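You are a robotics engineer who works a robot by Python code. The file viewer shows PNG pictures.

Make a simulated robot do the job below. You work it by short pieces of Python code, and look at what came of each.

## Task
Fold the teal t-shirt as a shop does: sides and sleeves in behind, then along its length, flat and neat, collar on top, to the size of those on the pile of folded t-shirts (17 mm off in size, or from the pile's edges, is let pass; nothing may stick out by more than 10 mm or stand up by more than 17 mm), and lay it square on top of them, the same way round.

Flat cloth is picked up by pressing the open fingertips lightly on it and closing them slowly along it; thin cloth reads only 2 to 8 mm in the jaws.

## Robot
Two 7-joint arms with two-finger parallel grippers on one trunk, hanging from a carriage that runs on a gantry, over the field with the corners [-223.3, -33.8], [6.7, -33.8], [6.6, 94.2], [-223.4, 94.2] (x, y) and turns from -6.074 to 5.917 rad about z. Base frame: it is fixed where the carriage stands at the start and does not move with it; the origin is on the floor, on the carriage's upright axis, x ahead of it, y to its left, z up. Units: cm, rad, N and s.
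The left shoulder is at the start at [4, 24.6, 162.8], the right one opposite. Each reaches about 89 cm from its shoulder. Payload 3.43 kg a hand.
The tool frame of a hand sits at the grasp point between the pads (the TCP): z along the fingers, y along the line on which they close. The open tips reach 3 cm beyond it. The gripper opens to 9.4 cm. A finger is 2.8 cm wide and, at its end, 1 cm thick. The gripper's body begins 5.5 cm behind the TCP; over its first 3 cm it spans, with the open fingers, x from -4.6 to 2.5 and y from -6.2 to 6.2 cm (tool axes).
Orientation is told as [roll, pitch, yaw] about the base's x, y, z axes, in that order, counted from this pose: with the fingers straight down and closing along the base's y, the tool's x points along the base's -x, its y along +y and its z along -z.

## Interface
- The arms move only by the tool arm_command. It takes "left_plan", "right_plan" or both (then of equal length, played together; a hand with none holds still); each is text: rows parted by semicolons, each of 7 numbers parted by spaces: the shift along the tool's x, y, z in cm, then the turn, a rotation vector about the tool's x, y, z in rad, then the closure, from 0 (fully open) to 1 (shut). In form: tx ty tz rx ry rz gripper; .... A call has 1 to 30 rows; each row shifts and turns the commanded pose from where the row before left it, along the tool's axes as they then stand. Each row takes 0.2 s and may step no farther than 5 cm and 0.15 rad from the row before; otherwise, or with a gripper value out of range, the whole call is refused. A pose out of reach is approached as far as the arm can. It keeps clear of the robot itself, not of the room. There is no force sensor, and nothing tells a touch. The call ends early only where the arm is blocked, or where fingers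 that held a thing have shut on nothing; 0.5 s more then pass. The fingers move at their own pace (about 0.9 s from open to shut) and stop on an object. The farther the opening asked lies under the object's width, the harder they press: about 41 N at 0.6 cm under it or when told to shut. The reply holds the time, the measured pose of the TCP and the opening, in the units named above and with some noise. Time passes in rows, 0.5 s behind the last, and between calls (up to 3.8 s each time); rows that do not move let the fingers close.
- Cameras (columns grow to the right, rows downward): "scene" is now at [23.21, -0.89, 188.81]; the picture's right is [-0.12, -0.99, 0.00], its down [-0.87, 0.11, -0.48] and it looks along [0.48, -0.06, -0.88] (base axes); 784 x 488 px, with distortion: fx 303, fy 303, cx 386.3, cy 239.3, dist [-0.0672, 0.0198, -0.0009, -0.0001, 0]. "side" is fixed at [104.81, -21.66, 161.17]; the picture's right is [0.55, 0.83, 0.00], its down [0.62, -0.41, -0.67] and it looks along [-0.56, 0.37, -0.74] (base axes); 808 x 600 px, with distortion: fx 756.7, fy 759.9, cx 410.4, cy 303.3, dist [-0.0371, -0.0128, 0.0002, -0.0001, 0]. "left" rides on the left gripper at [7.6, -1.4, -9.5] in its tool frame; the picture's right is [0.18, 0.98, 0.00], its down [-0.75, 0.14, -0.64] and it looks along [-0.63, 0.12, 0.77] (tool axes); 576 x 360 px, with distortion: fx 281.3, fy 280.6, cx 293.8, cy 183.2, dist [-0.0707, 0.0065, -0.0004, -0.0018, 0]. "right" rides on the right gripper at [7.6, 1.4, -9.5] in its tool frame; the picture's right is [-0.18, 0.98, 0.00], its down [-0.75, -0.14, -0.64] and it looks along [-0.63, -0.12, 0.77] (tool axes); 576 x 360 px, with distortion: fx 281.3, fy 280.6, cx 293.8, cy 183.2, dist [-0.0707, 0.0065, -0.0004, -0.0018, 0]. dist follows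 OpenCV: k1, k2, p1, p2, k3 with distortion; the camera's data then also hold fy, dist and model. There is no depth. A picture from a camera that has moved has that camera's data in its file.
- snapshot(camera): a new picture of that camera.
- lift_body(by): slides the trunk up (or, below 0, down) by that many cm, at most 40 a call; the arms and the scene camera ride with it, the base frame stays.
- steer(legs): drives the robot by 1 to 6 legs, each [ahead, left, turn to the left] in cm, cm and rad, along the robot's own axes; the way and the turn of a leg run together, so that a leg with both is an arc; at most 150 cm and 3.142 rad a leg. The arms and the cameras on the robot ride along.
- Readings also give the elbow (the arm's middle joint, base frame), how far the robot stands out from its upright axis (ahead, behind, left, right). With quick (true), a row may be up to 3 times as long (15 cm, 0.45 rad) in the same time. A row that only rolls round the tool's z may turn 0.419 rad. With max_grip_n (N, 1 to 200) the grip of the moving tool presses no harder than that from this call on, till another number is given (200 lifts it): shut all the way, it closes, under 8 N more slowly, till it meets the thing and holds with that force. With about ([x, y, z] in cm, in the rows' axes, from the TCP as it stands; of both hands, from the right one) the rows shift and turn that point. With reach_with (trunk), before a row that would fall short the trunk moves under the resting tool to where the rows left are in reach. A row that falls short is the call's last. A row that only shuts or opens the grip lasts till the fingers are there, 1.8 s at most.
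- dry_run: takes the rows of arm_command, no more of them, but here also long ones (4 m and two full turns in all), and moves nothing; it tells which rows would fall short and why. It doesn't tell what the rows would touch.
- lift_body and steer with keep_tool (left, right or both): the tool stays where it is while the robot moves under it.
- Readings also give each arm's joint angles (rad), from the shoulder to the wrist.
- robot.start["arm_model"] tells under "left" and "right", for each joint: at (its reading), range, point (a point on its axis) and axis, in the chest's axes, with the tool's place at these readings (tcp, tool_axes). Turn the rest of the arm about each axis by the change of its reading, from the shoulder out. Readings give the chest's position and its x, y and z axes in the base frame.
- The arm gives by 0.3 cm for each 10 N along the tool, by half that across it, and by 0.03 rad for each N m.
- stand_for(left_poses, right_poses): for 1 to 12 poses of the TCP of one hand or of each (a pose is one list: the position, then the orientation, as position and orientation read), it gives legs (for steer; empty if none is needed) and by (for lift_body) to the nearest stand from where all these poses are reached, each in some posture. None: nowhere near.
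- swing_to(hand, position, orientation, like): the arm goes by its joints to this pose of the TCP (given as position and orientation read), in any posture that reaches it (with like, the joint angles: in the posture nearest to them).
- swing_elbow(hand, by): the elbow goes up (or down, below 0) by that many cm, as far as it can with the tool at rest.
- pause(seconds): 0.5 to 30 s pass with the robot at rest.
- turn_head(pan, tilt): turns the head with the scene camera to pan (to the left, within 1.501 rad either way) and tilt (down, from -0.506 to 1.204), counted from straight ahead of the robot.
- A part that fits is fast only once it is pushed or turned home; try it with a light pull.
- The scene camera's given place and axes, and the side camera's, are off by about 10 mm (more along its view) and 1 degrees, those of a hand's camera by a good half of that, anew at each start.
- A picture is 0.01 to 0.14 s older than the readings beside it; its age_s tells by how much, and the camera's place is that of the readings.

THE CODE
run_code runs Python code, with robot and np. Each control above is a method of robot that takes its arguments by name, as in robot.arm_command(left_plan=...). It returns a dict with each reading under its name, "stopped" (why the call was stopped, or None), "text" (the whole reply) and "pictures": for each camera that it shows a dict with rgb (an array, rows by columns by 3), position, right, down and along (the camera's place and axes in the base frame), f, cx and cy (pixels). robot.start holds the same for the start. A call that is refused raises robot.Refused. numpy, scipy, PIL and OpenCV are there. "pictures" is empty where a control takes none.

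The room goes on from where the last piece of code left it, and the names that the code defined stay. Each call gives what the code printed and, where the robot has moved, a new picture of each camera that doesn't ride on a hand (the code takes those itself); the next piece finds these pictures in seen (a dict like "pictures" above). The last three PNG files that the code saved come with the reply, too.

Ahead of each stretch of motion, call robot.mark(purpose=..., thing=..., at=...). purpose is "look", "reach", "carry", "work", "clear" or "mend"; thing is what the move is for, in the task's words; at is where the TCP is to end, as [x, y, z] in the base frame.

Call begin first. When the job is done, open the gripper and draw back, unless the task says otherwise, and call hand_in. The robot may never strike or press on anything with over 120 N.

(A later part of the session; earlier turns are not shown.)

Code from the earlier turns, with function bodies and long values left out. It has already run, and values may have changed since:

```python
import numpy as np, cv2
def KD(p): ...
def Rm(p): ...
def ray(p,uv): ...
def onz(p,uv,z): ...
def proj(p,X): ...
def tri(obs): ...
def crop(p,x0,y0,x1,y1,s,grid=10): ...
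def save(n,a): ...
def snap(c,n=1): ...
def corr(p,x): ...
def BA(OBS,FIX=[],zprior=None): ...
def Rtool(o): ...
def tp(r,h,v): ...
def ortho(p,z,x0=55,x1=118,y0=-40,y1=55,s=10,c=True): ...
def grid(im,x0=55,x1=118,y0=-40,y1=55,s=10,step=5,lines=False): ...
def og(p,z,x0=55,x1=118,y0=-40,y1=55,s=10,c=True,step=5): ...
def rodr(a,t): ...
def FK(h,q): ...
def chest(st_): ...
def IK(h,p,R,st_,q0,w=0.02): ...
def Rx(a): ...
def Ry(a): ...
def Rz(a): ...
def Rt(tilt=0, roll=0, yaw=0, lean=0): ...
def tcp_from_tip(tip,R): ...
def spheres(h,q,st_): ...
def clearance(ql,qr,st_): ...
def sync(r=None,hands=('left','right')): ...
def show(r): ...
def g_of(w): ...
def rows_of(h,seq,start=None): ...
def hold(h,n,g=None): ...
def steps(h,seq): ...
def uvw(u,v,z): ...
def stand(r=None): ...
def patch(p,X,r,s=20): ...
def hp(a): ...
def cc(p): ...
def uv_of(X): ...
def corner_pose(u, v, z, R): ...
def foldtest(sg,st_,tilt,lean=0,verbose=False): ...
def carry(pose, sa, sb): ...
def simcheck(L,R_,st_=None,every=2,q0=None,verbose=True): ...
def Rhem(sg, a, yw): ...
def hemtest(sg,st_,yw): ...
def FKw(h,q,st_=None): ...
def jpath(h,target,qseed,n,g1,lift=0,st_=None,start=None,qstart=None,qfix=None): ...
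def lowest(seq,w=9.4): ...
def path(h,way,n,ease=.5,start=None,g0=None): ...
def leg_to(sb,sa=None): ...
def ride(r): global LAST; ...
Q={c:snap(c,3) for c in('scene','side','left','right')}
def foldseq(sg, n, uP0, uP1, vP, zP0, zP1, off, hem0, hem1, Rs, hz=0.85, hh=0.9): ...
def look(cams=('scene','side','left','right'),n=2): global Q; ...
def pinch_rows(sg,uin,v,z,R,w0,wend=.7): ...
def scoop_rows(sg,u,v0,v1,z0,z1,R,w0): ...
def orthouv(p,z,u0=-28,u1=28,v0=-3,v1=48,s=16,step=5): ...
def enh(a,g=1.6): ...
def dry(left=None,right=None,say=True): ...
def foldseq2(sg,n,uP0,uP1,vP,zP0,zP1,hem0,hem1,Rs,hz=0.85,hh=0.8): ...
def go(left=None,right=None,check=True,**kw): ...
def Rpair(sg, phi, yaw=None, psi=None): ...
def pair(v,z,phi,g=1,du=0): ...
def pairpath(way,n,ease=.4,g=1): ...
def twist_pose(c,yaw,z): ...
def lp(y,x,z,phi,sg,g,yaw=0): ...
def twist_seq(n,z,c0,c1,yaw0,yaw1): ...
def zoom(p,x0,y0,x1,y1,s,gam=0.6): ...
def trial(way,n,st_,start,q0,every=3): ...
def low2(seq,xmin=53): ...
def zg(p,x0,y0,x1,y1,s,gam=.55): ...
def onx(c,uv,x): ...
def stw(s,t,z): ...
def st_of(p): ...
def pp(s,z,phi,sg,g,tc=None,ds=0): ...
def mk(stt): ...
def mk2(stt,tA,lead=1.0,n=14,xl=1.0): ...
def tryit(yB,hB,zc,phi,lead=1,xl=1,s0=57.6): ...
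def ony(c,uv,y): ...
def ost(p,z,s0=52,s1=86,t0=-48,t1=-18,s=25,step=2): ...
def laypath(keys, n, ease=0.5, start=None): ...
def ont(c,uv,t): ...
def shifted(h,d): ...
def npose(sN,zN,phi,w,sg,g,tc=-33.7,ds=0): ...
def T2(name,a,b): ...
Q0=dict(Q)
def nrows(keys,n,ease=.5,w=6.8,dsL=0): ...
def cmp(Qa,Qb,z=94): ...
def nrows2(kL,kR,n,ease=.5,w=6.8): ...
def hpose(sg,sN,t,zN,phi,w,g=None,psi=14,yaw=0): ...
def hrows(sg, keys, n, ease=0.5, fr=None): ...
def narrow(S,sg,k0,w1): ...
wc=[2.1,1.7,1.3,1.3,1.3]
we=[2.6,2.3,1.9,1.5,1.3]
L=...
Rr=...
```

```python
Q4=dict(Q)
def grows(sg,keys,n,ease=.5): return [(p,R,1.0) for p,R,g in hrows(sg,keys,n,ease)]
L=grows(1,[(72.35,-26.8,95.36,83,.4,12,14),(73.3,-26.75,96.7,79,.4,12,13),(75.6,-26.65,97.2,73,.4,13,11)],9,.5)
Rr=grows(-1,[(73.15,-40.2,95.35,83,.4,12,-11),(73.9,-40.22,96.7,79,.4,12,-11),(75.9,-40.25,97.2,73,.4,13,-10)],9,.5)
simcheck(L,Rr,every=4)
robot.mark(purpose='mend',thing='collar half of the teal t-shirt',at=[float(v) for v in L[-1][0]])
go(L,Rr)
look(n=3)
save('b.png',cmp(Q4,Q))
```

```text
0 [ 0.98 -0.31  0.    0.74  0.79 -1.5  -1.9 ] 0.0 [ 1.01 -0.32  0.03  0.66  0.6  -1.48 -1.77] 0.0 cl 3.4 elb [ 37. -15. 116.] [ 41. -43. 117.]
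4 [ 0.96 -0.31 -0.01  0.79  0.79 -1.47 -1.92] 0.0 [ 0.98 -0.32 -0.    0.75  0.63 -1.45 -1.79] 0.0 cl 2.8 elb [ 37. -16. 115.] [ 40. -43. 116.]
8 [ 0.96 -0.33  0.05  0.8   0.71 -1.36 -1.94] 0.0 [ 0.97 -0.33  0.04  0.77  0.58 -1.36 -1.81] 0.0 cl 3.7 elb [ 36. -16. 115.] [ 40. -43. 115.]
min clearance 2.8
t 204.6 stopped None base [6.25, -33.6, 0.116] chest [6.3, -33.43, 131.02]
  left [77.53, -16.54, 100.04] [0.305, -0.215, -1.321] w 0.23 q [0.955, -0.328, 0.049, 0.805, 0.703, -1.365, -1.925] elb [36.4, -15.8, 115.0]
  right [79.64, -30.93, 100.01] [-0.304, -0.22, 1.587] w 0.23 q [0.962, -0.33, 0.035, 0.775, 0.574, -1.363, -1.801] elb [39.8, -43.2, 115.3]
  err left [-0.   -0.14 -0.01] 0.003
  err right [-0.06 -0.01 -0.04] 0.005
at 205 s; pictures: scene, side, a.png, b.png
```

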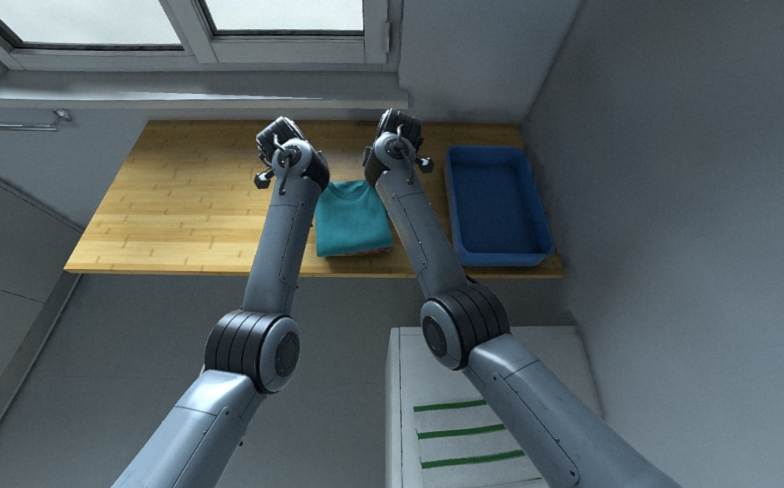

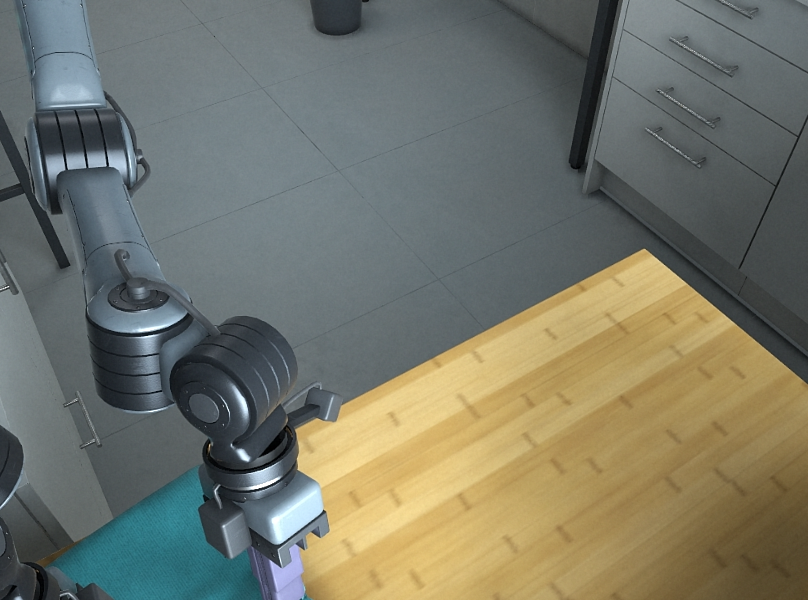

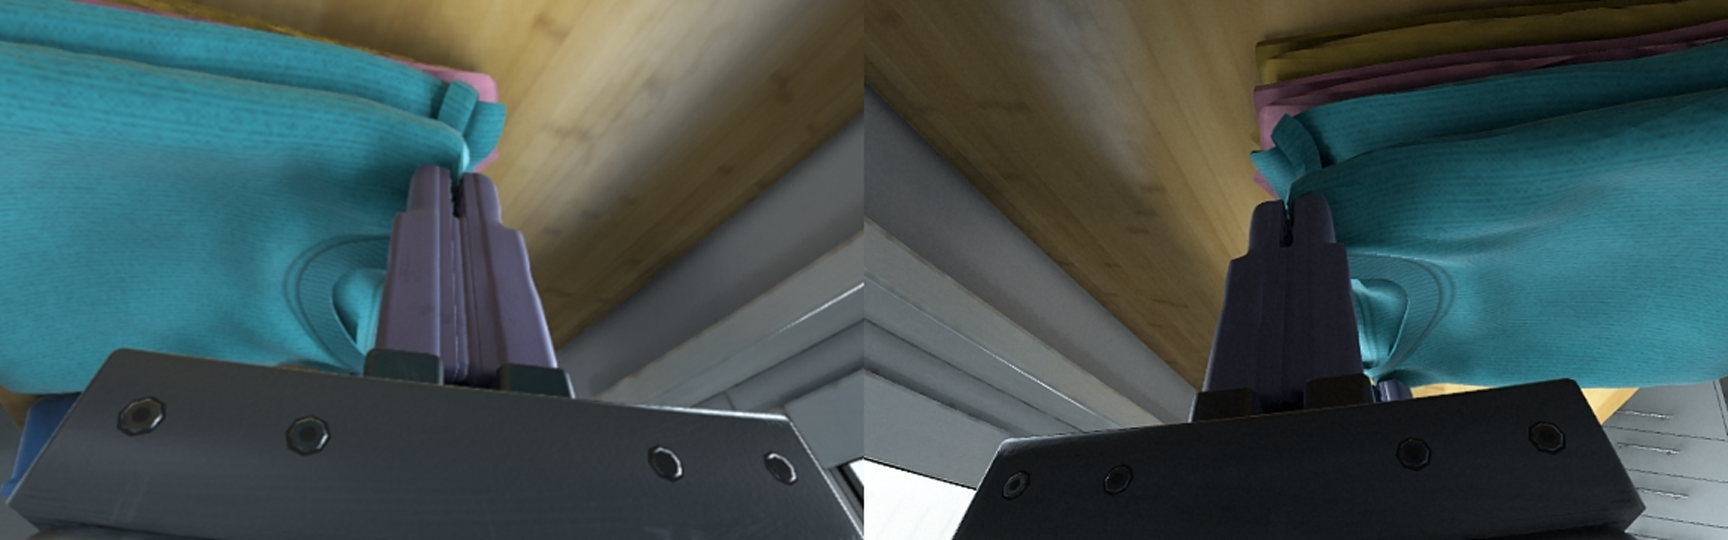

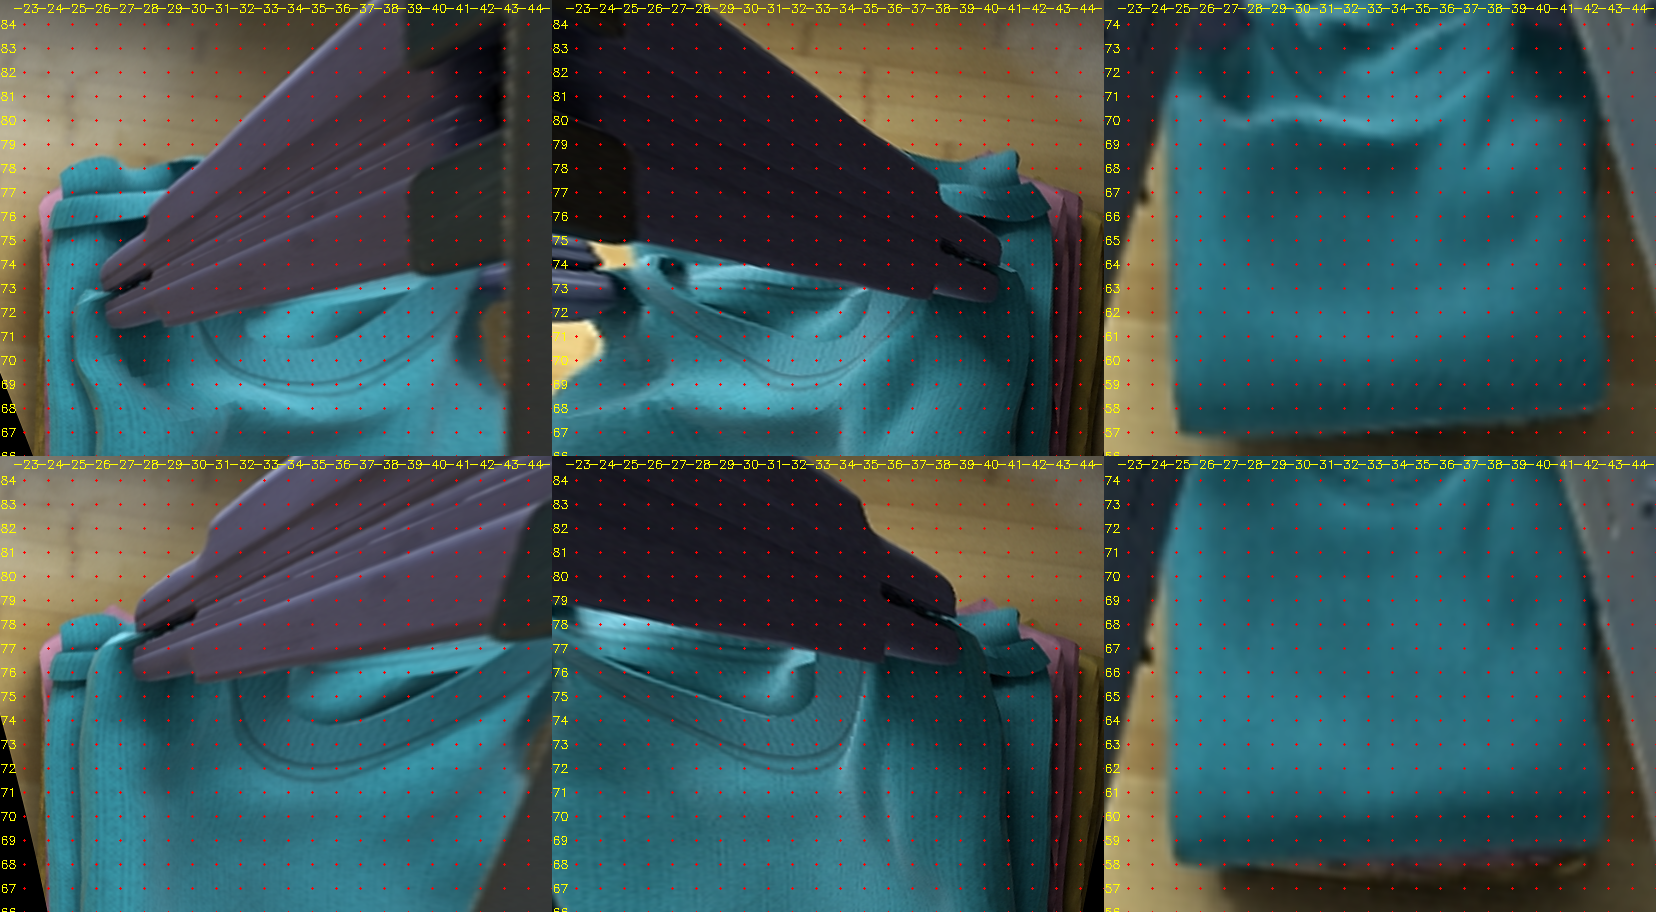

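```python
Q5=dict(Q)
L=grows(1,[(75.6,-26.65,97.2,73,.4,13,11),(77.0,-26.6,97.15,71,.4,13,10),(77.85,-26.55,96.7,70,.4,13,10),(78.1,-26.55,95.7,70,.4,13,10)],9,.5)
Rr=grows(-1,[(75.9,-40.25,97.2,73,.4,13,-10),(77.0,-40.3,97.15,71,.4,13,-10),(77.7,-40.35,96.7,70,.4,13,-10),(77.95,-40.35,95.8,70,.4,13,-10)],9,.5)
simcheck(L,Rr,every=8)
robot.mark(purpose='mend',thing='collar half of the teal t-shirt',at=[float(v) for v in L[-1][0]])
go(L,Rr)
look(n=3)
save('b.png',cmp(Q5,Q))
```

```text
0 [ 0.96 -0.33  0.06  0.8   0.69 -1.35 -1.92] 0.0 [ 0.97 -0.33  0.04  0.76  0.56 -1.35 -1.8 ] 0.0 cl 3.9 elb [ 37. -16. 115.] [ 40. -43. 115.]
8 [ 1.01 -0.33  0.15  0.66  0.57 -1.22 -1.87] 0.0 [ 1.01 -0.33  0.1   0.65  0.48 -1.22 -1.76] 0.0 cl 5.1 elb [ 37. -15. 116.] [ 41. -43. 116.]
min clearance 3.9
t 206.8 stopped None base [6.25, -33.6, 0.116] chest [6.3, -33.43, 131.03]
  left [79.85, -16.14, 98.46] [0.359, -0.218, -1.346] w 0.23 q [1.004, -0.326, 0.15, 0.674, 0.564, -1.216, -1.868] elb [37.2, -15.4, 116.3]
  right [81.51, -30.79, 98.6] [-0.359, -0.209, 1.599] w 0.23 q [1.0, -0.328, 0.091, 0.663, 0.487, -1.23, -1.758] elb [40.5, -43.4, 116.3]
  err left [-0.01 -0.13 -0.06] 0.006
  err right [-0.09 -0.04 -0.02] 0.006
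at 211 s; pictures: scene, side, a.png, b.png
```

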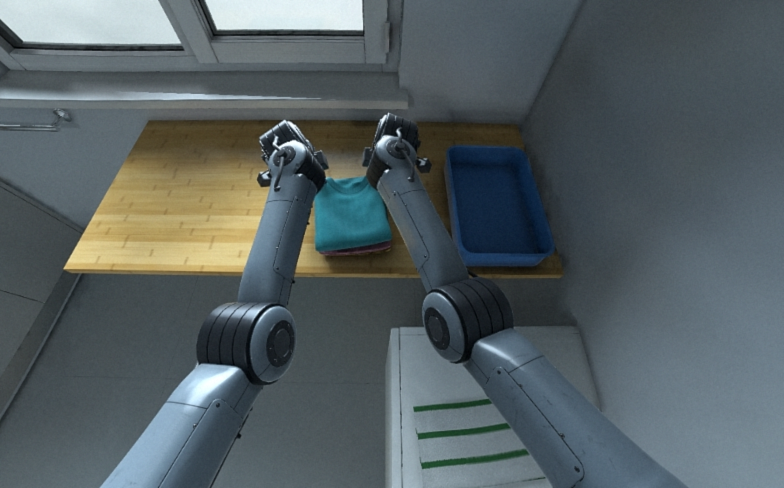

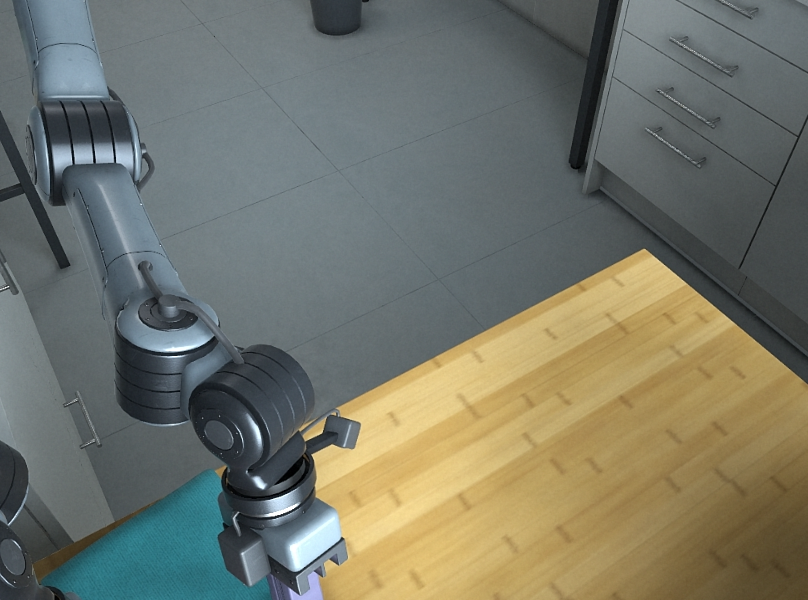

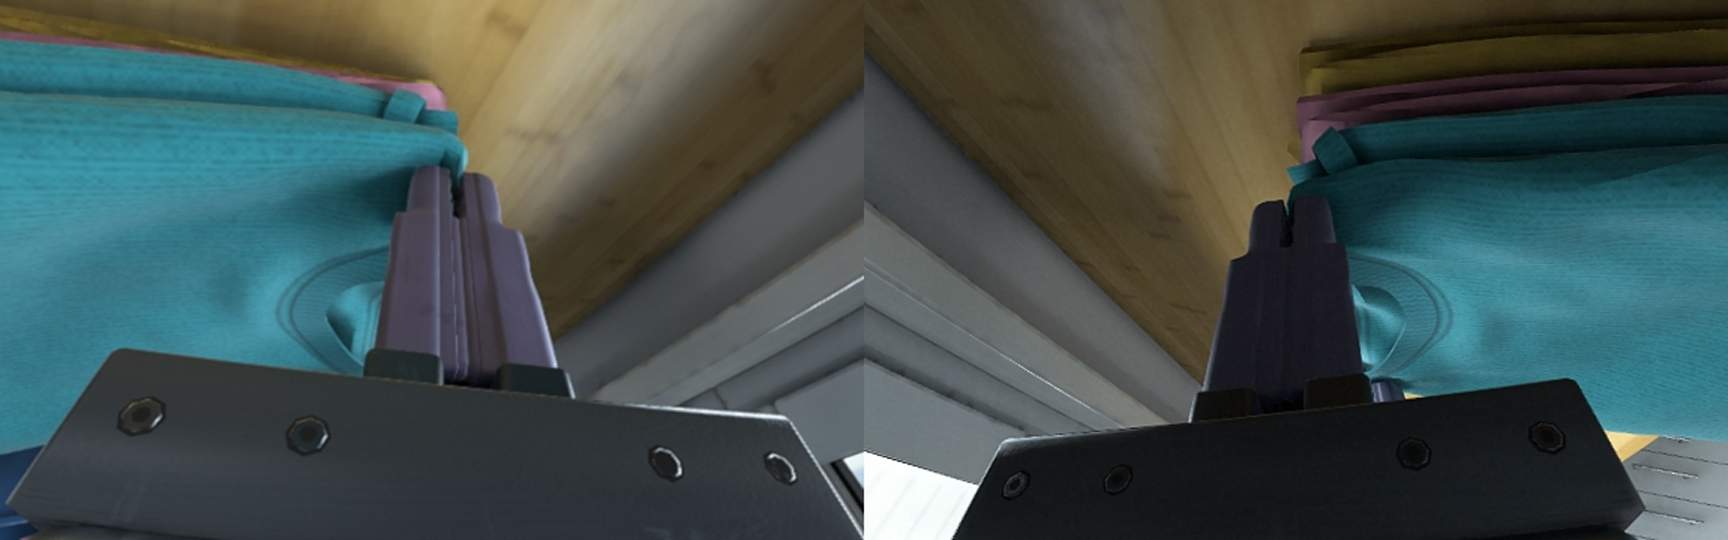

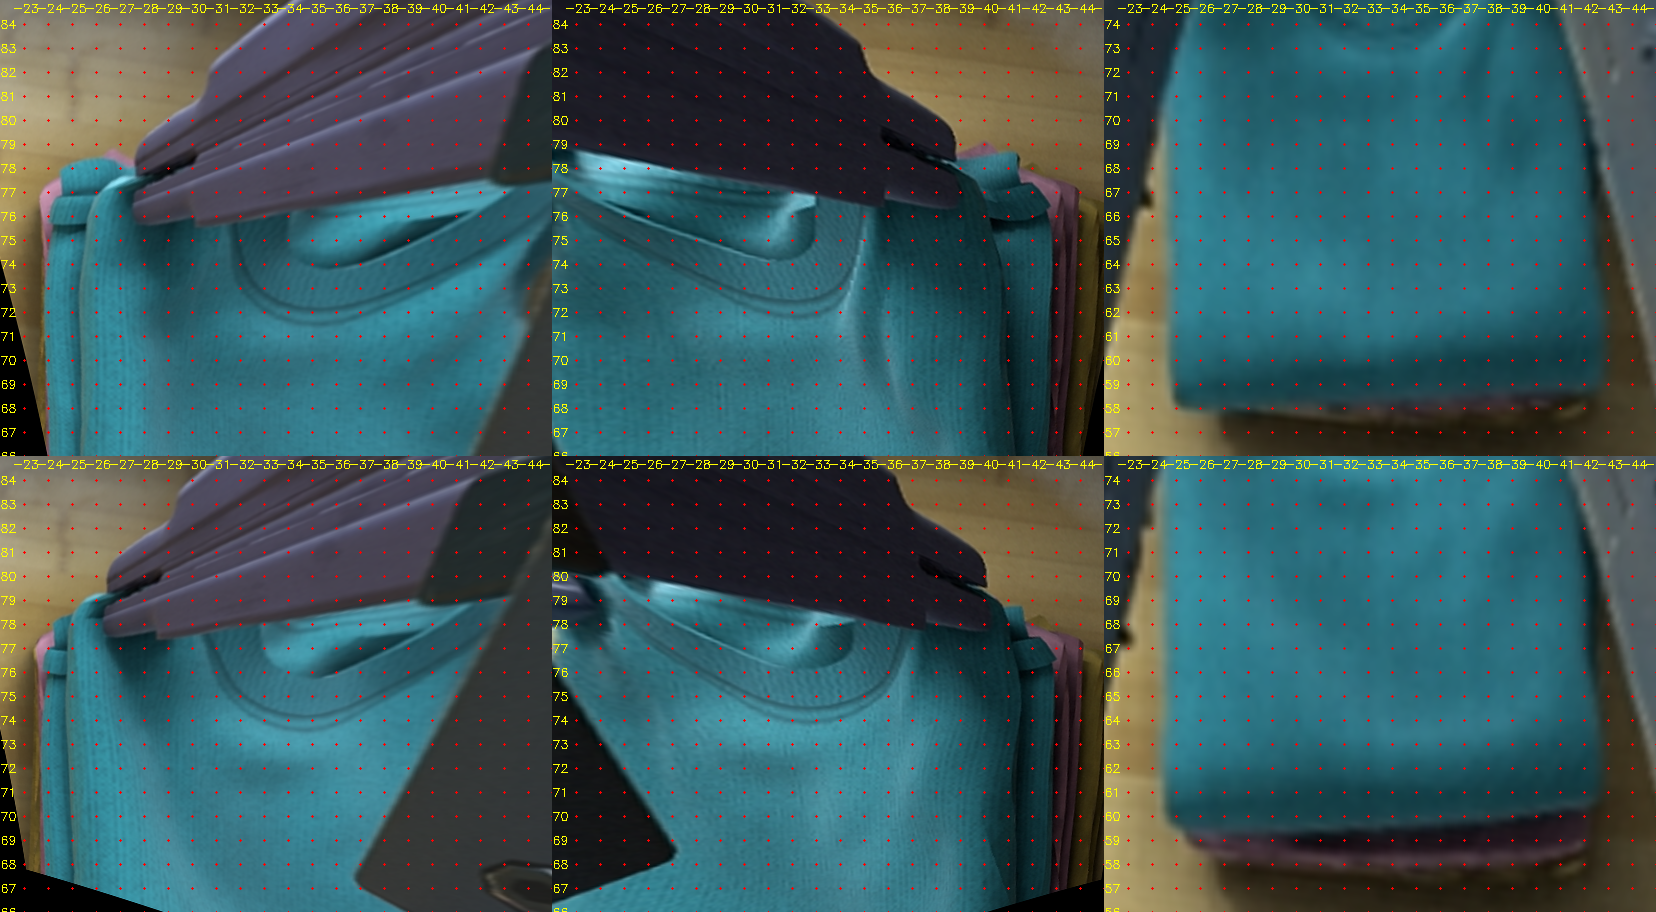

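```python
Q6=dict(Q)
wc=[1.4,2.4,3.4,3.4,3.4]; we=[.4,.5,1.3,2.4,3.3]; ph=[70,70,69,68,67]
L=[hpose(1,78.1,-26.55,95.7,p_,b,g=g_of(a),psi=13,yaw=10) for a,b,p_ in zip(wc,we,ph)]
Rr=[hpose(-1,77.95,-40.35,95.8,p_,b,g=g_of(a),psi=13,yaw=-10) for a,b,p_ in zip(wc,we,ph)]
L+=hrows(1,[(78.1,-26.55,95.7,67,3.4,13,10),(77.9,-26.5,97.6,66,3.4,13,8),(75.8,-26.3,99.5,66,3.4,14,3)],6,.5)
Rr+=hrows(-1,[(77.95,-40.35,95.8,67,3.4,13,-10),(77.8,-40.4,97.7,66,3.4,13,-8),(75.8,-40.7,99.5,66,3.4,14,-3)],6,.5)
simcheck(L,Rr,every=5)
robot.mark(purpose='clear',thing='teal t-shirt on the pile',at=[float(v) for v in L[-1][0]])
go(L,Rr)
look(n=4)
save('b.png',cmp(Q6,Q))
save('c.png',zg(Q['scene'],300,160,410,265,8,gam=.7))
```

```text
0 [ 1.01 -0.32  0.15  0.67  0.56 -1.22 -1.87] 0.0 [ 1.01 -0.33  0.1   0.65  0.48 -1.23 -1.76] 0.0 cl 5.2 elb [ 37. -15. 116.] [ 41. -43. 116.]
5 [ 1.02 -0.32  0.16  0.67  0.54 -1.17 -1.86] 0.0 [ 1.02 -0.33  0.1   0.65  0.46 -1.18 -1.75] 0.0 cl 5.6 elb [ 37. -15. 117.] [ 41. -43. 117.]
10 [ 0.92 -0.32  0.09  0.93  0.57 -1.37 -2.01] 0.0 [ 0.92 -0.32  0.06  0.92  0.47 -1.37 -1.89] 0.0 cl 7.8 elb [ 36. -16. 114.] [ 39. -44. 114.]
min clearance 5.2
t 219.4 stopped None base [6.25, -33.6, 0.116] chest [6.32, -33.43, 131.04]
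  left [78.79, -15.8, 102.85] [0.429, -0.225, -1.492] w 3.43 q [0.927, -0.33, 0.103, 0.923, 0.599, -1.361, -2.04] elb [36.0, -15.8, 114.2]
  right [80.76, -31.47, 102.88] [-0.431, -0.223, 1.745] w 3.43 q [0.913, -0.323, 0.059, 0.923, 0.459, -1.37, -1.881] elb [39.2, -43.6, 113.8]
  err left [ 0.03 -0.12 -0.  ] 0.002
  err right [-0.02 -0.04  0.03] 0.002
at 219 s; pictures: scene, side, a.png, b.png, c.png
```

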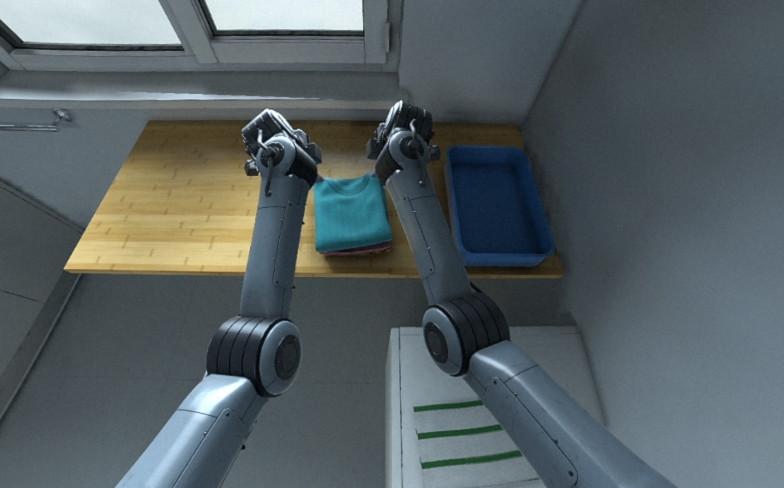

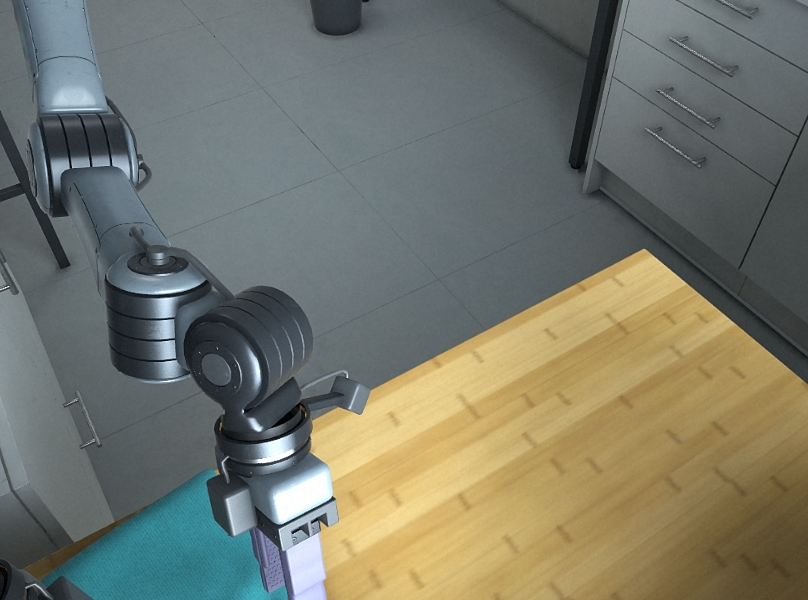

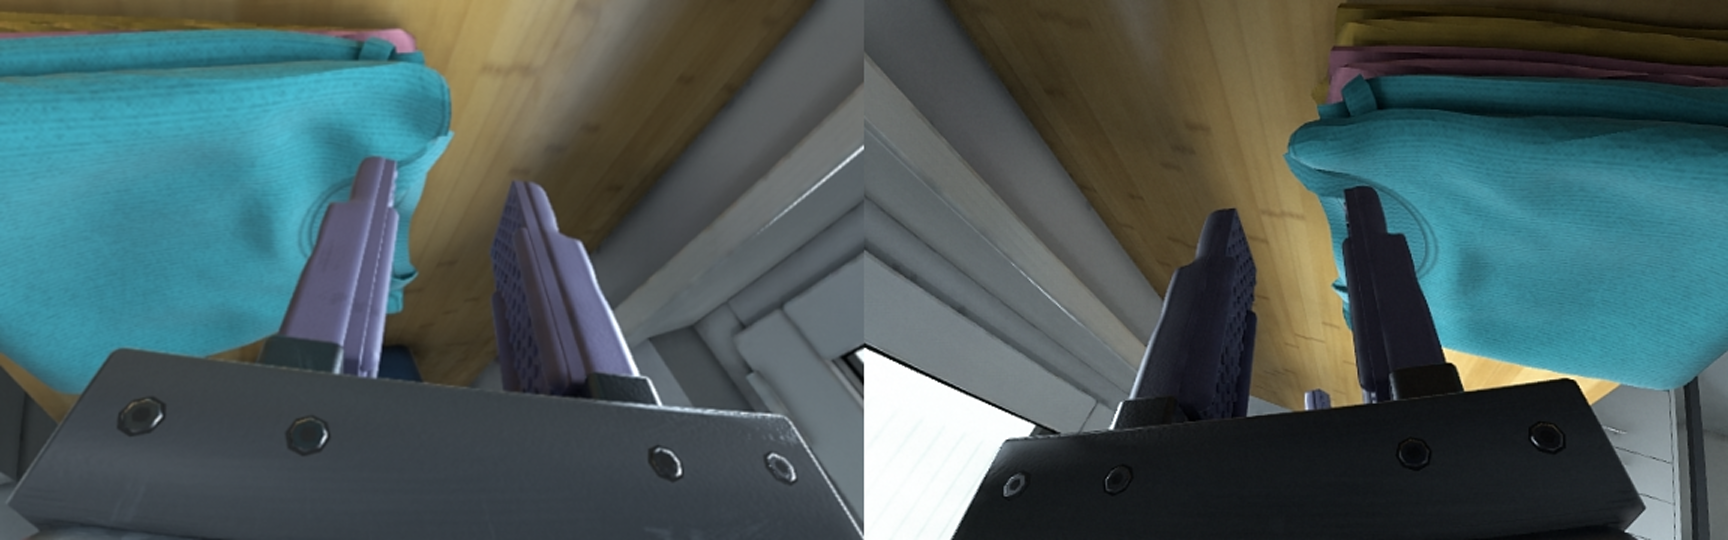

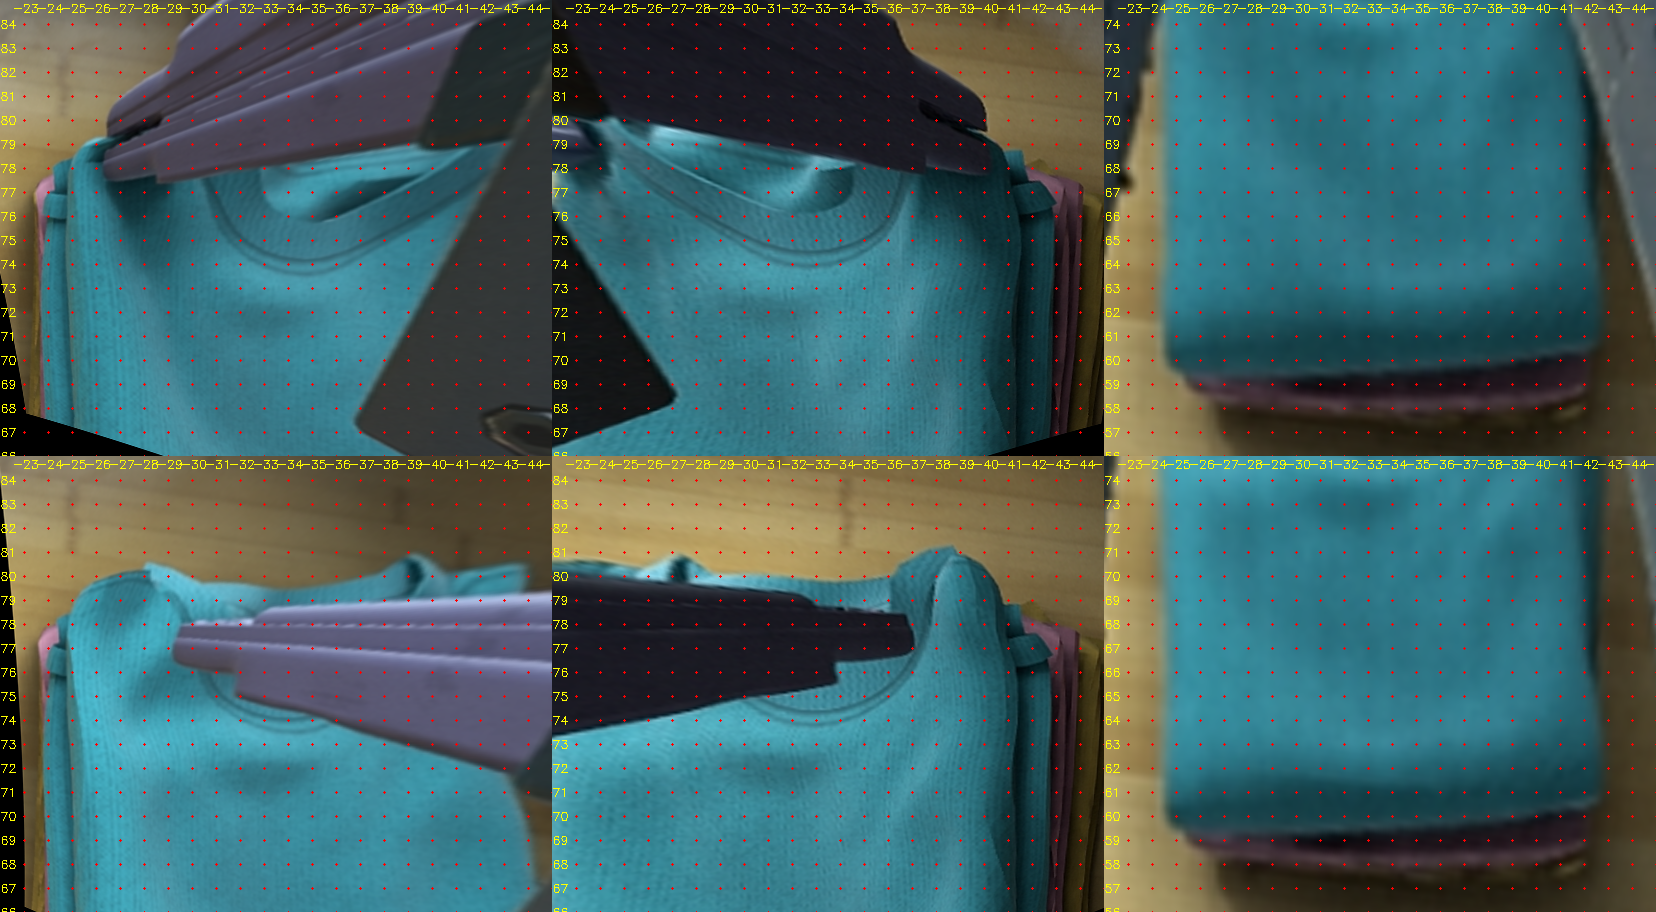

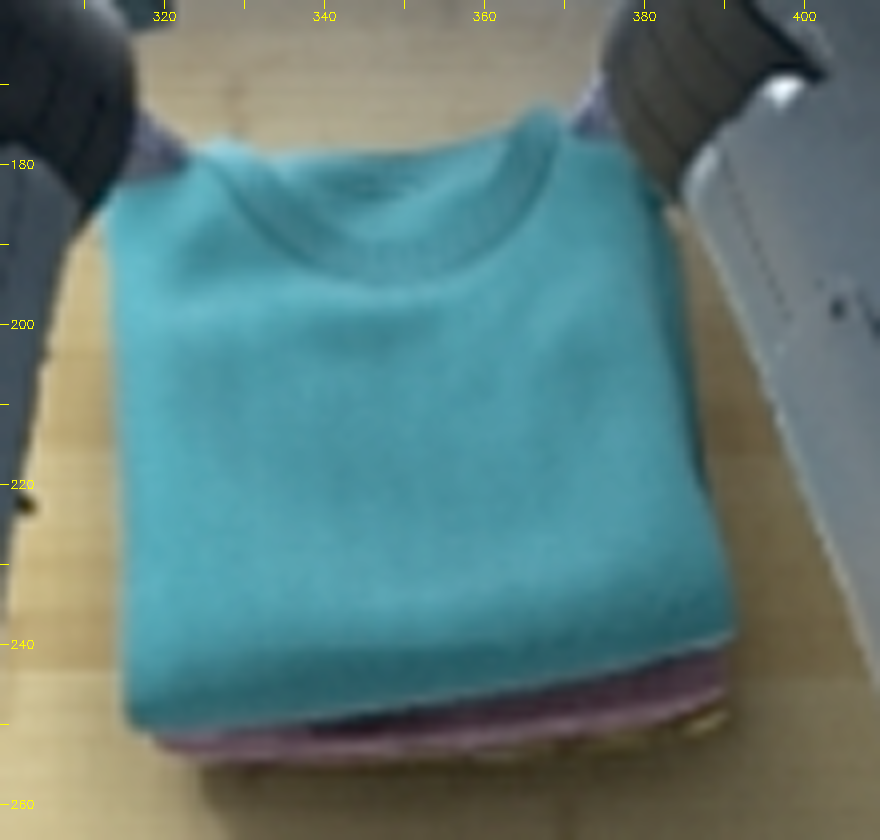

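```python
Q7=dict(Q)
cl,cr,cs,cq=cc(Q['left']),cc(Q['right']),cc(Q['side']),cc(Q['scene'])
save('a.png',np.hstack([zg(Q['left'],0,0,330,290,2.6,gam=.9),zg(Q['right'],246,0,576,290,2.6,gam=.7)]))
save('b.png',zg(Q['side'],20,450,280,600,5,gam=.8))
save('c.png',np.hstack([zg(Q['left'],220,10,320,220,6,gam=.9),zg(Q['right'],265,40,365,250,6,gam=.7)]))
```

```text
at 219 s; pictures: a.png, b.png, c.png
```

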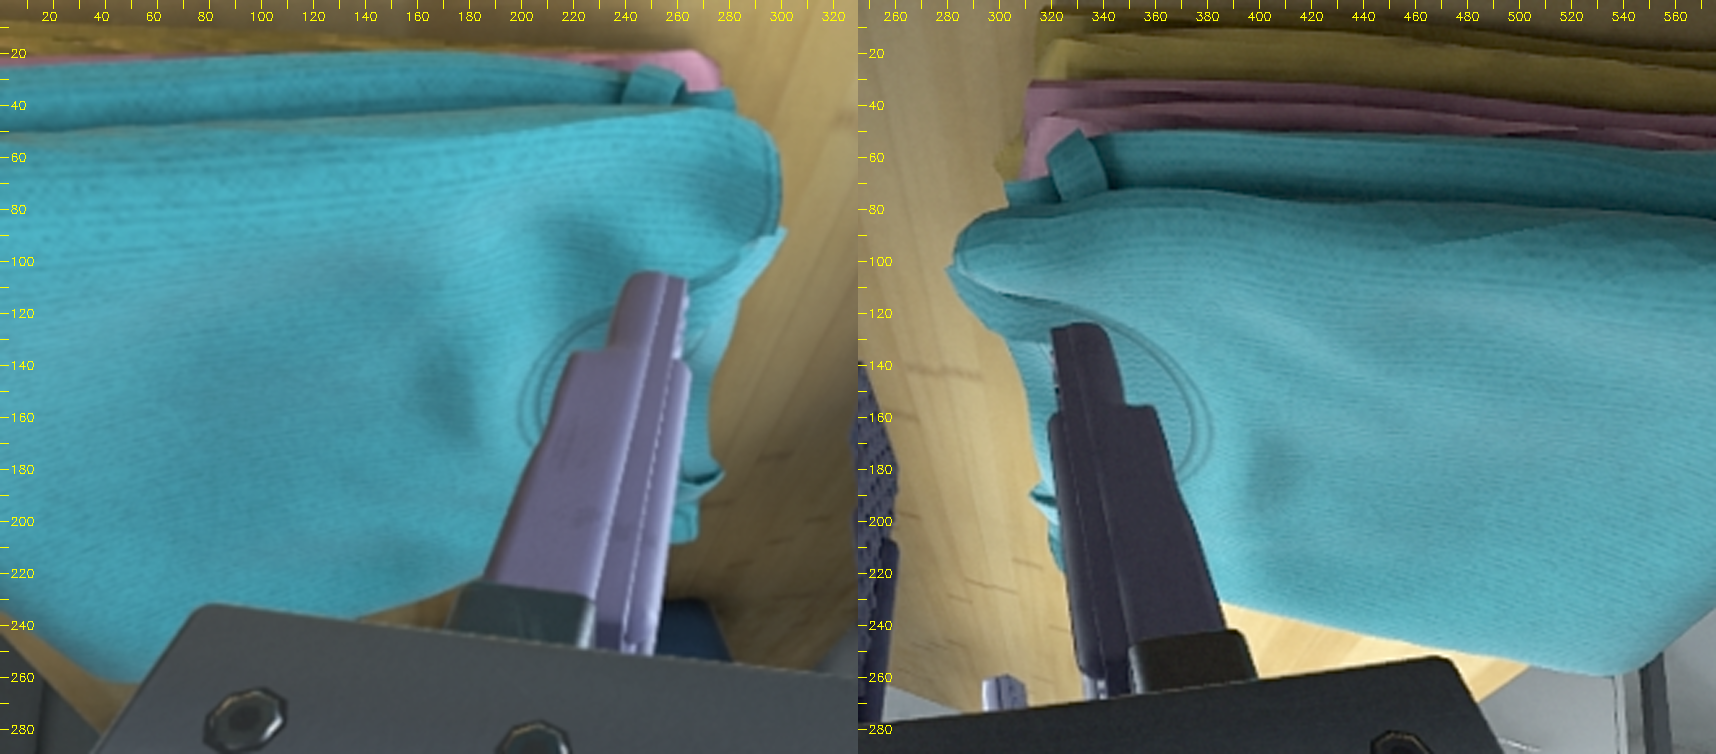

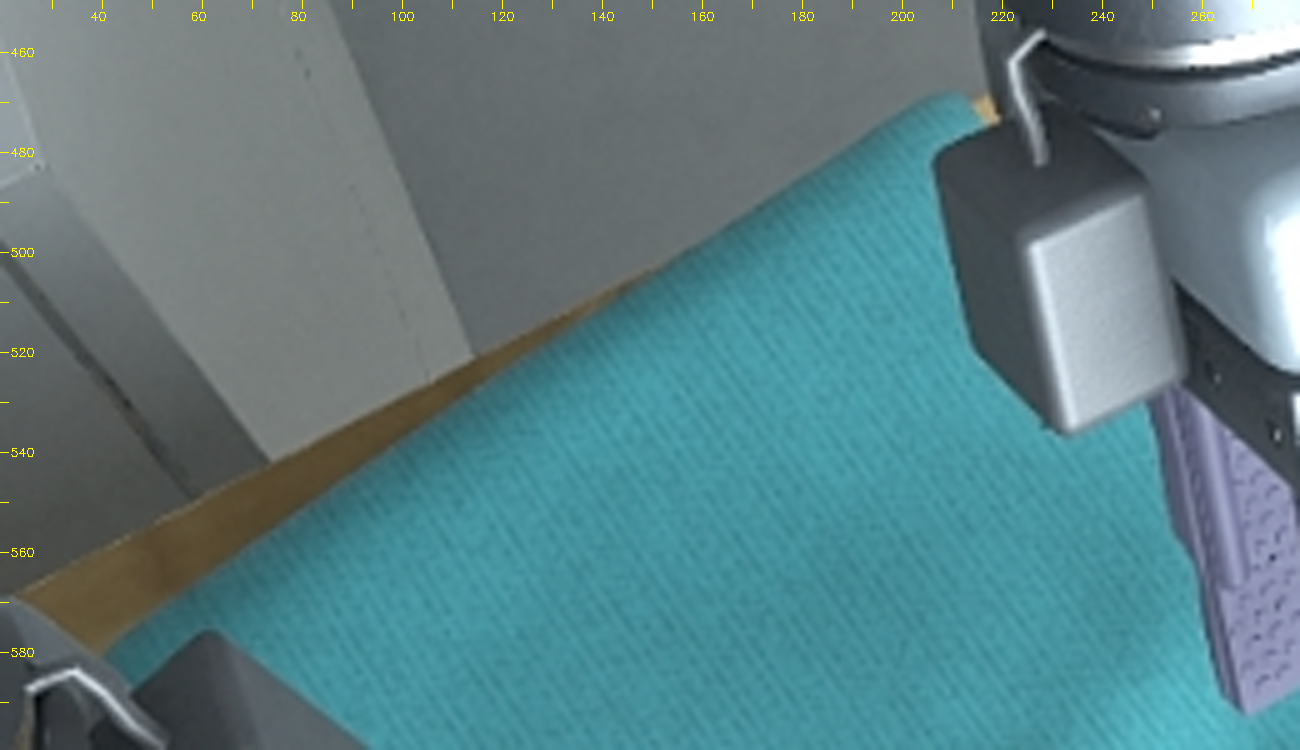

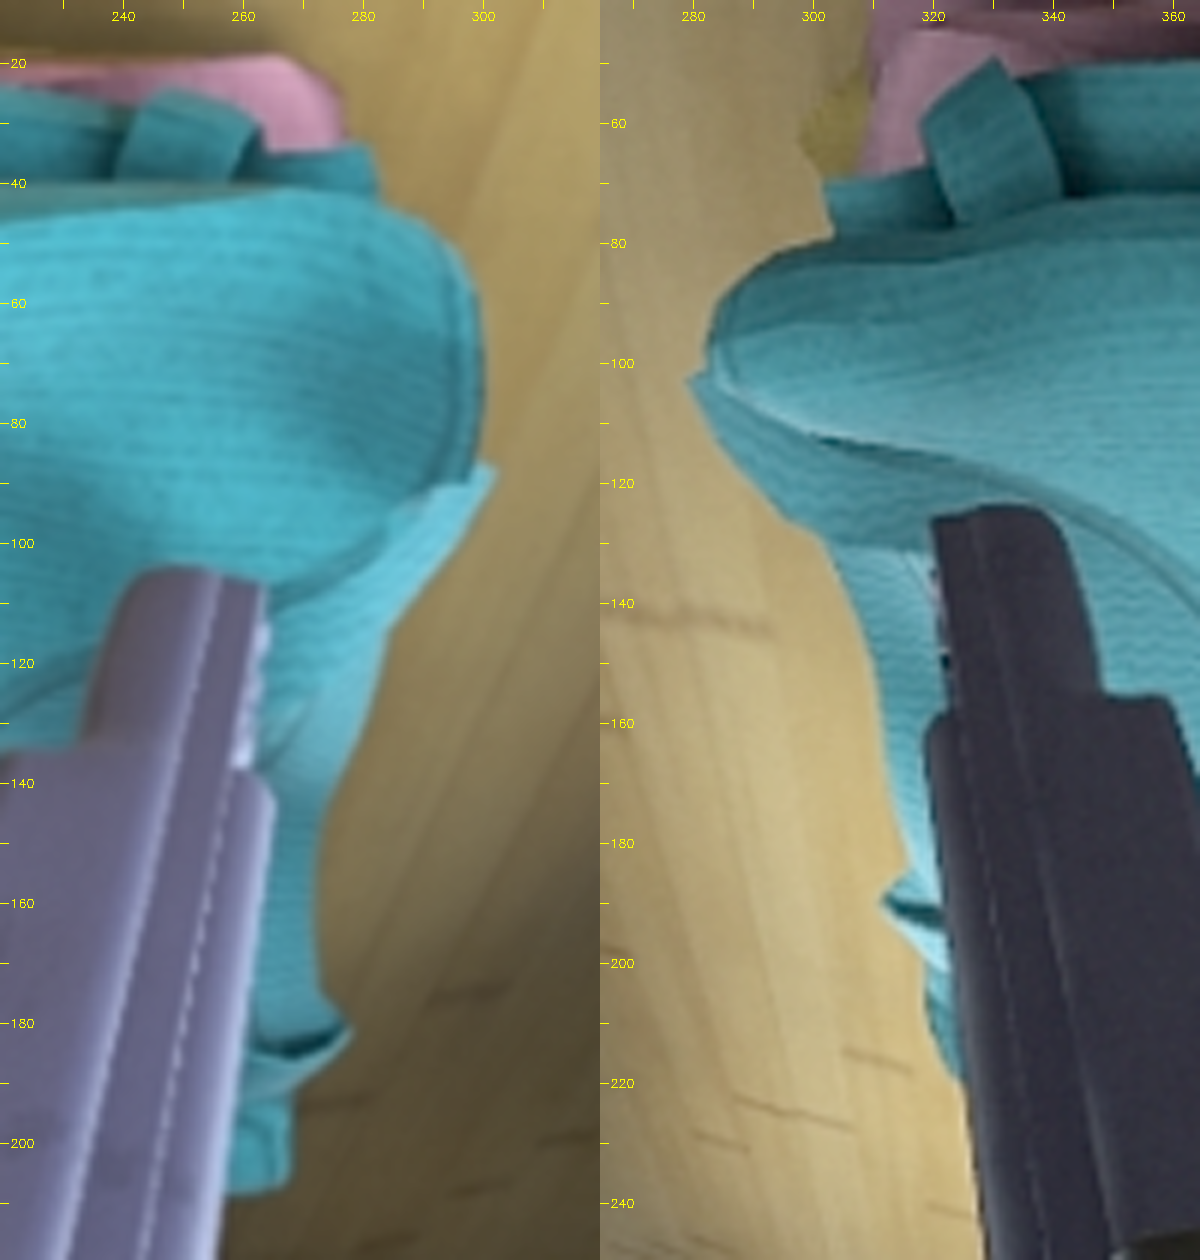

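```python
T2('L collar tip',(302,88),(311,189)); T2('R collar tip',(278,181),(279,103)); T2('R shoulder top',(267,203),(284,92)); T2('L shoulder top',(299,60),(319,207))
def teal(p):
    im=cv2.GaussianBlur(p['rgb'],(3,3),0).astype(float); r,g,b=im[...,0],im[...,1],im[...,2]
    return ((g-r)>0.22*g)&((b-r)>0.15*b)&(np.abs(g-b)<0.25*b)&(g>25)
def ray(c,uv):
    o=st_of(c['position']); p=st_of(onz(c,[uv],80)[0]); d=p-o; return o,d/np.linalg.norm(d)
def roll_fit(Qx,zf=91.9,ts=(-26.5,-29,-33,-37,-40)):
    out=[]
    cs_,cq_=cc(Qx['side']),cc(Qx['scene']); ms,mq=teal(Qx['side']),teal(Qx['scene'])
    for t in ts:
        ss=np.arange(55,64,.02); lines=[]
        for c,m,z in((cs_,ms,94.5),(cq_,mq,92.8)):
            uv=np.array(proj(c,np.array([stw(s,t,z) for s in ss]))).astype(np.float32)
            v=cv2.remap(m.astype(np.float32),uv[None,:,0],uv[None,:,1],cv2.INTER_LINEAR)[0]
            k=np.argmax(v>.5); o=st_of(c['position']); lines.append((ss[k],z,(ss[k]-o[0])/(z-o[2])))
        # circle on the floor zf, tangent to both rays
        A=[];B=[]
        for s0,z0,m_ in lines: A.append([1,-m_-np.hypot(1,m_)]); B.append(s0+m_*(zf-z0))
        sc,r=np.linalg.solve(A,B); out.append((t,round(sc-r,2),round(zf+2*r,2),[round(l[0],2) for l in lines]))
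    return out
for nm,Qx in(('first',Q0),('now',Q)):
    print(nm); [print('  t,near edge,top',o) for o in roll_fit(Qx)]
for uv in [(40,261),(150,236),(185,224),(10,243)]: print('left cam far silhouette',[ont(cl,uv,t) for t in(-40.5,-41.5)])
for uv in [(535,259),(500,255),(440,243),(390,232)]: print('right cam far silhouette',[ont(cr,uv,t) for t in(-26,-25)])
```

```text
L collar tip           [ 80.58 -28.02  94.18] [array([1.8, 0.6]), array([ 1.2, -0.4])]
R collar tip           [ 80.94 -38.92  94.17] [array([1.5, 0.5]), array([ 2. , -0.7])]
R shoulder top         [ 79.64 -40.75  95.28] [array([0.8, 0.2]), array([ 1.2, -0.4])]
L shoulder top         [ 79.74 -25.68  94.68] [array([5.2, 1.7]), array([ 3. , -0.8])]
first
  t,near edge,top (-26.5, np.float64(59.19), np.float64(95.76), [np.float64(59.26), np.float64(59.48)])
  t,near edge,top (-29, np.float64(59.16), np.float64(95.83), [np.float64(59.2), np.float64(59.46)])
  t,near edge,top (-33, np.float64(59.22), np.float64(95.79), [np.float64(59.28), np.float64(59.52)])
  t,near edge,top (-37, np.float64(59.32), np.float64(95.89), [np.float64(59.34), np.float64(59.64)])
  t,near edge,top (-40, np.float64(59.65), np.float64(96.22), [np.float64(59.54), np.float64(60.04)])
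now
  t,near edge,top (-26.5, np.float64(59.18), np.float64(96.12), [np.float64(59.1), np.float64(59.54)])
  t,near edge,top (-29, np.float64(59.02), np.float64(95.79), [np.float64(59.08), np.float64(59.32)])
  t,near edge,top (-33, np.float64(59.03), np.float64(95.66), [np.float64(59.14), np.float64(59.3)])
  t,near edge,top (-37, np.float64(59.29), np.float64(96.06), [np.float64(59.24), np.float64(59.64)])
  t,near edge,top (-40, np.float64(59.59), np.float64(96.52), [np.float64(59.36), np.float64(60.04)])
Traceback (most recent call last):
  File "code2", line 11, in onz
    d=ray(p,uv); o=np.array(p['position'],float)
  File "code110", line 6, in ray
    o=st_of(c['position']); p=st_of(onz(c,[uv],80)[0]); d=p-o; return o,d/np.linalg.norm(d)
                                    ~~~^^^^^^^^^^^
  File "code2", line 11, in onz
    d=ray(p,uv); o=np.array(p['position'],float)
  File "code110", line 6, in ray
    o=st_of(c['position']); p=st_of(onz(c,[uv],80)[0]); d=p-o; return o,d/np.linalg.norm(d)
RecursionError: maximum recursion depth exceeded
at 219 s; pictures: none, as the robot has not moved
```

```python
import linecache
src=''.join(linecache.getlines('code2')); i=src.index('def ray'); j=src.index('\ndef ',i+5); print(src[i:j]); exec(src[i:j])
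for uv in [(40,261),(150,236),(185,224),(10,243)]: print('left cam far silhouette',[ont(cl,uv,t) for t in(-40.5,-41.5)])
for uv in [(535,259),(500,255),(440,243),(390,232)]: print('right cam far silhouette',[ont(cr,uv,t) for t in(-26,-25)])
```

```text
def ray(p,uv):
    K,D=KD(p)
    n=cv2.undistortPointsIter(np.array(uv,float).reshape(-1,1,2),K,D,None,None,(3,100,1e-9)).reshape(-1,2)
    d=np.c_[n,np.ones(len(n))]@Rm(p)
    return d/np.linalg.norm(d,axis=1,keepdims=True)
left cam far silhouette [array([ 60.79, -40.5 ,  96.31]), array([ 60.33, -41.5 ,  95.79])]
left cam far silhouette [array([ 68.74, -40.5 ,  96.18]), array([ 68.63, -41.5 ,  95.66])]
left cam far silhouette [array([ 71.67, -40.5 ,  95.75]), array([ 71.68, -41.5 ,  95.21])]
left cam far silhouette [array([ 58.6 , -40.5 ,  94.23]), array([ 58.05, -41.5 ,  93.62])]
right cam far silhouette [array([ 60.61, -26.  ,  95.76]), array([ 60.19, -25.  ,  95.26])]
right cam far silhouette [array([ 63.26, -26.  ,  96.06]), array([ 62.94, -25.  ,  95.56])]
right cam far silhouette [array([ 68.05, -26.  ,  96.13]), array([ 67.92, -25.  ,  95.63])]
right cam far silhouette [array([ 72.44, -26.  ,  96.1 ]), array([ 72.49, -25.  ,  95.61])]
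at 219 s; pictures: none, as the robot has not moved
```

```python
kL=[(75.8,-26.3,99.5,66,3.4,14,3),(68,-26.3,99.6,67,1.6,11,1),(62.2,-26.3,98.2,68,1.3,9,0),(61.6,-26.3,96.2,68,1.3,9,0),(61.5,-26.3,94.1,68,1.3,9,0)]
kR=[(75.8,-40.7,99.5,66,3.4,14,-3),(68.2,-40.6,99.6,67,1.6,11,-1),(62.7,-40.5,98.4,68,1.3,9,0),(62.1,-40.5,96.4,68,1.3,9,0),(61.9,-40.5,94.15,68,1.3,9,0)]
fr=[0,.3,.56,.74,1]
L=hrows(1,kL,14,.4,fr); Rr=hrows(-1,kR,14,.4,fr)
print(steps('left',L)); simcheck(L,Rr,every=3); print(dry(L,Rr,say=False))
```

```text
(np.float64(2.6), 0.017)
0 [ 0.87 -0.32  0.04  1.01  0.64 -1.41 -2.06] 0.0 [ 0.86 -0.32  0.01  1.    0.49 -1.41 -1.89] 0.0 cl 7.0 elb [ 35. -16. 113.] [ 38. -44. 113.]
3 [ 0.71 -0.25 -0.18  1.28  0.76 -1.58 -2.06] 0.0 [ 0.7  -0.26 -0.18  1.27  0.58 -1.56 -1.89] 0.0 cl 5.5 elb [ 32. -15. 108.] [ 35. -45. 108.]
6 [ 0.55 -0.09 -0.43  1.57  0.85 -1.75 -1.97] 0.0 [ 0.54 -0.13 -0.39  1.55  0.65 -1.72 -1.81] 0.0 cl 5.1 elb [ 28. -10. 104.] [ 32. -49. 104.]
9 [ 0.48 -0.09 -0.43  1.59  0.86 -1.69 -1.99] 0.0 [ 0.47 -0.13 -0.4   1.58  0.65 -1.67 -1.82] 0.0 cl 4.8 elb [ 26. -11. 103.] [ 30. -50. 103.]
12 [ 0.45 -0.12 -0.4   1.58  0.85 -1.65 -2.01] 0.0 [ 0.45 -0.15 -0.38  1.56  0.65 -1.63 -1.84] 0.0 cl 4.6 elb [ 25. -12. 102.] [ 29. -49. 102.]
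13 [ 0.45 -0.12 -0.4   1.57  0.85 -1.64 -2.01] 0.0 [ 0.44 -0.15 -0.38  1.56  0.65 -1.62 -1.84] 0.0 cl 4.6 elb [ 25. -12. 102.] [ 29. -49. 102.]
min clearance 4.6
True
at 219 s; pictures: scene, side
```

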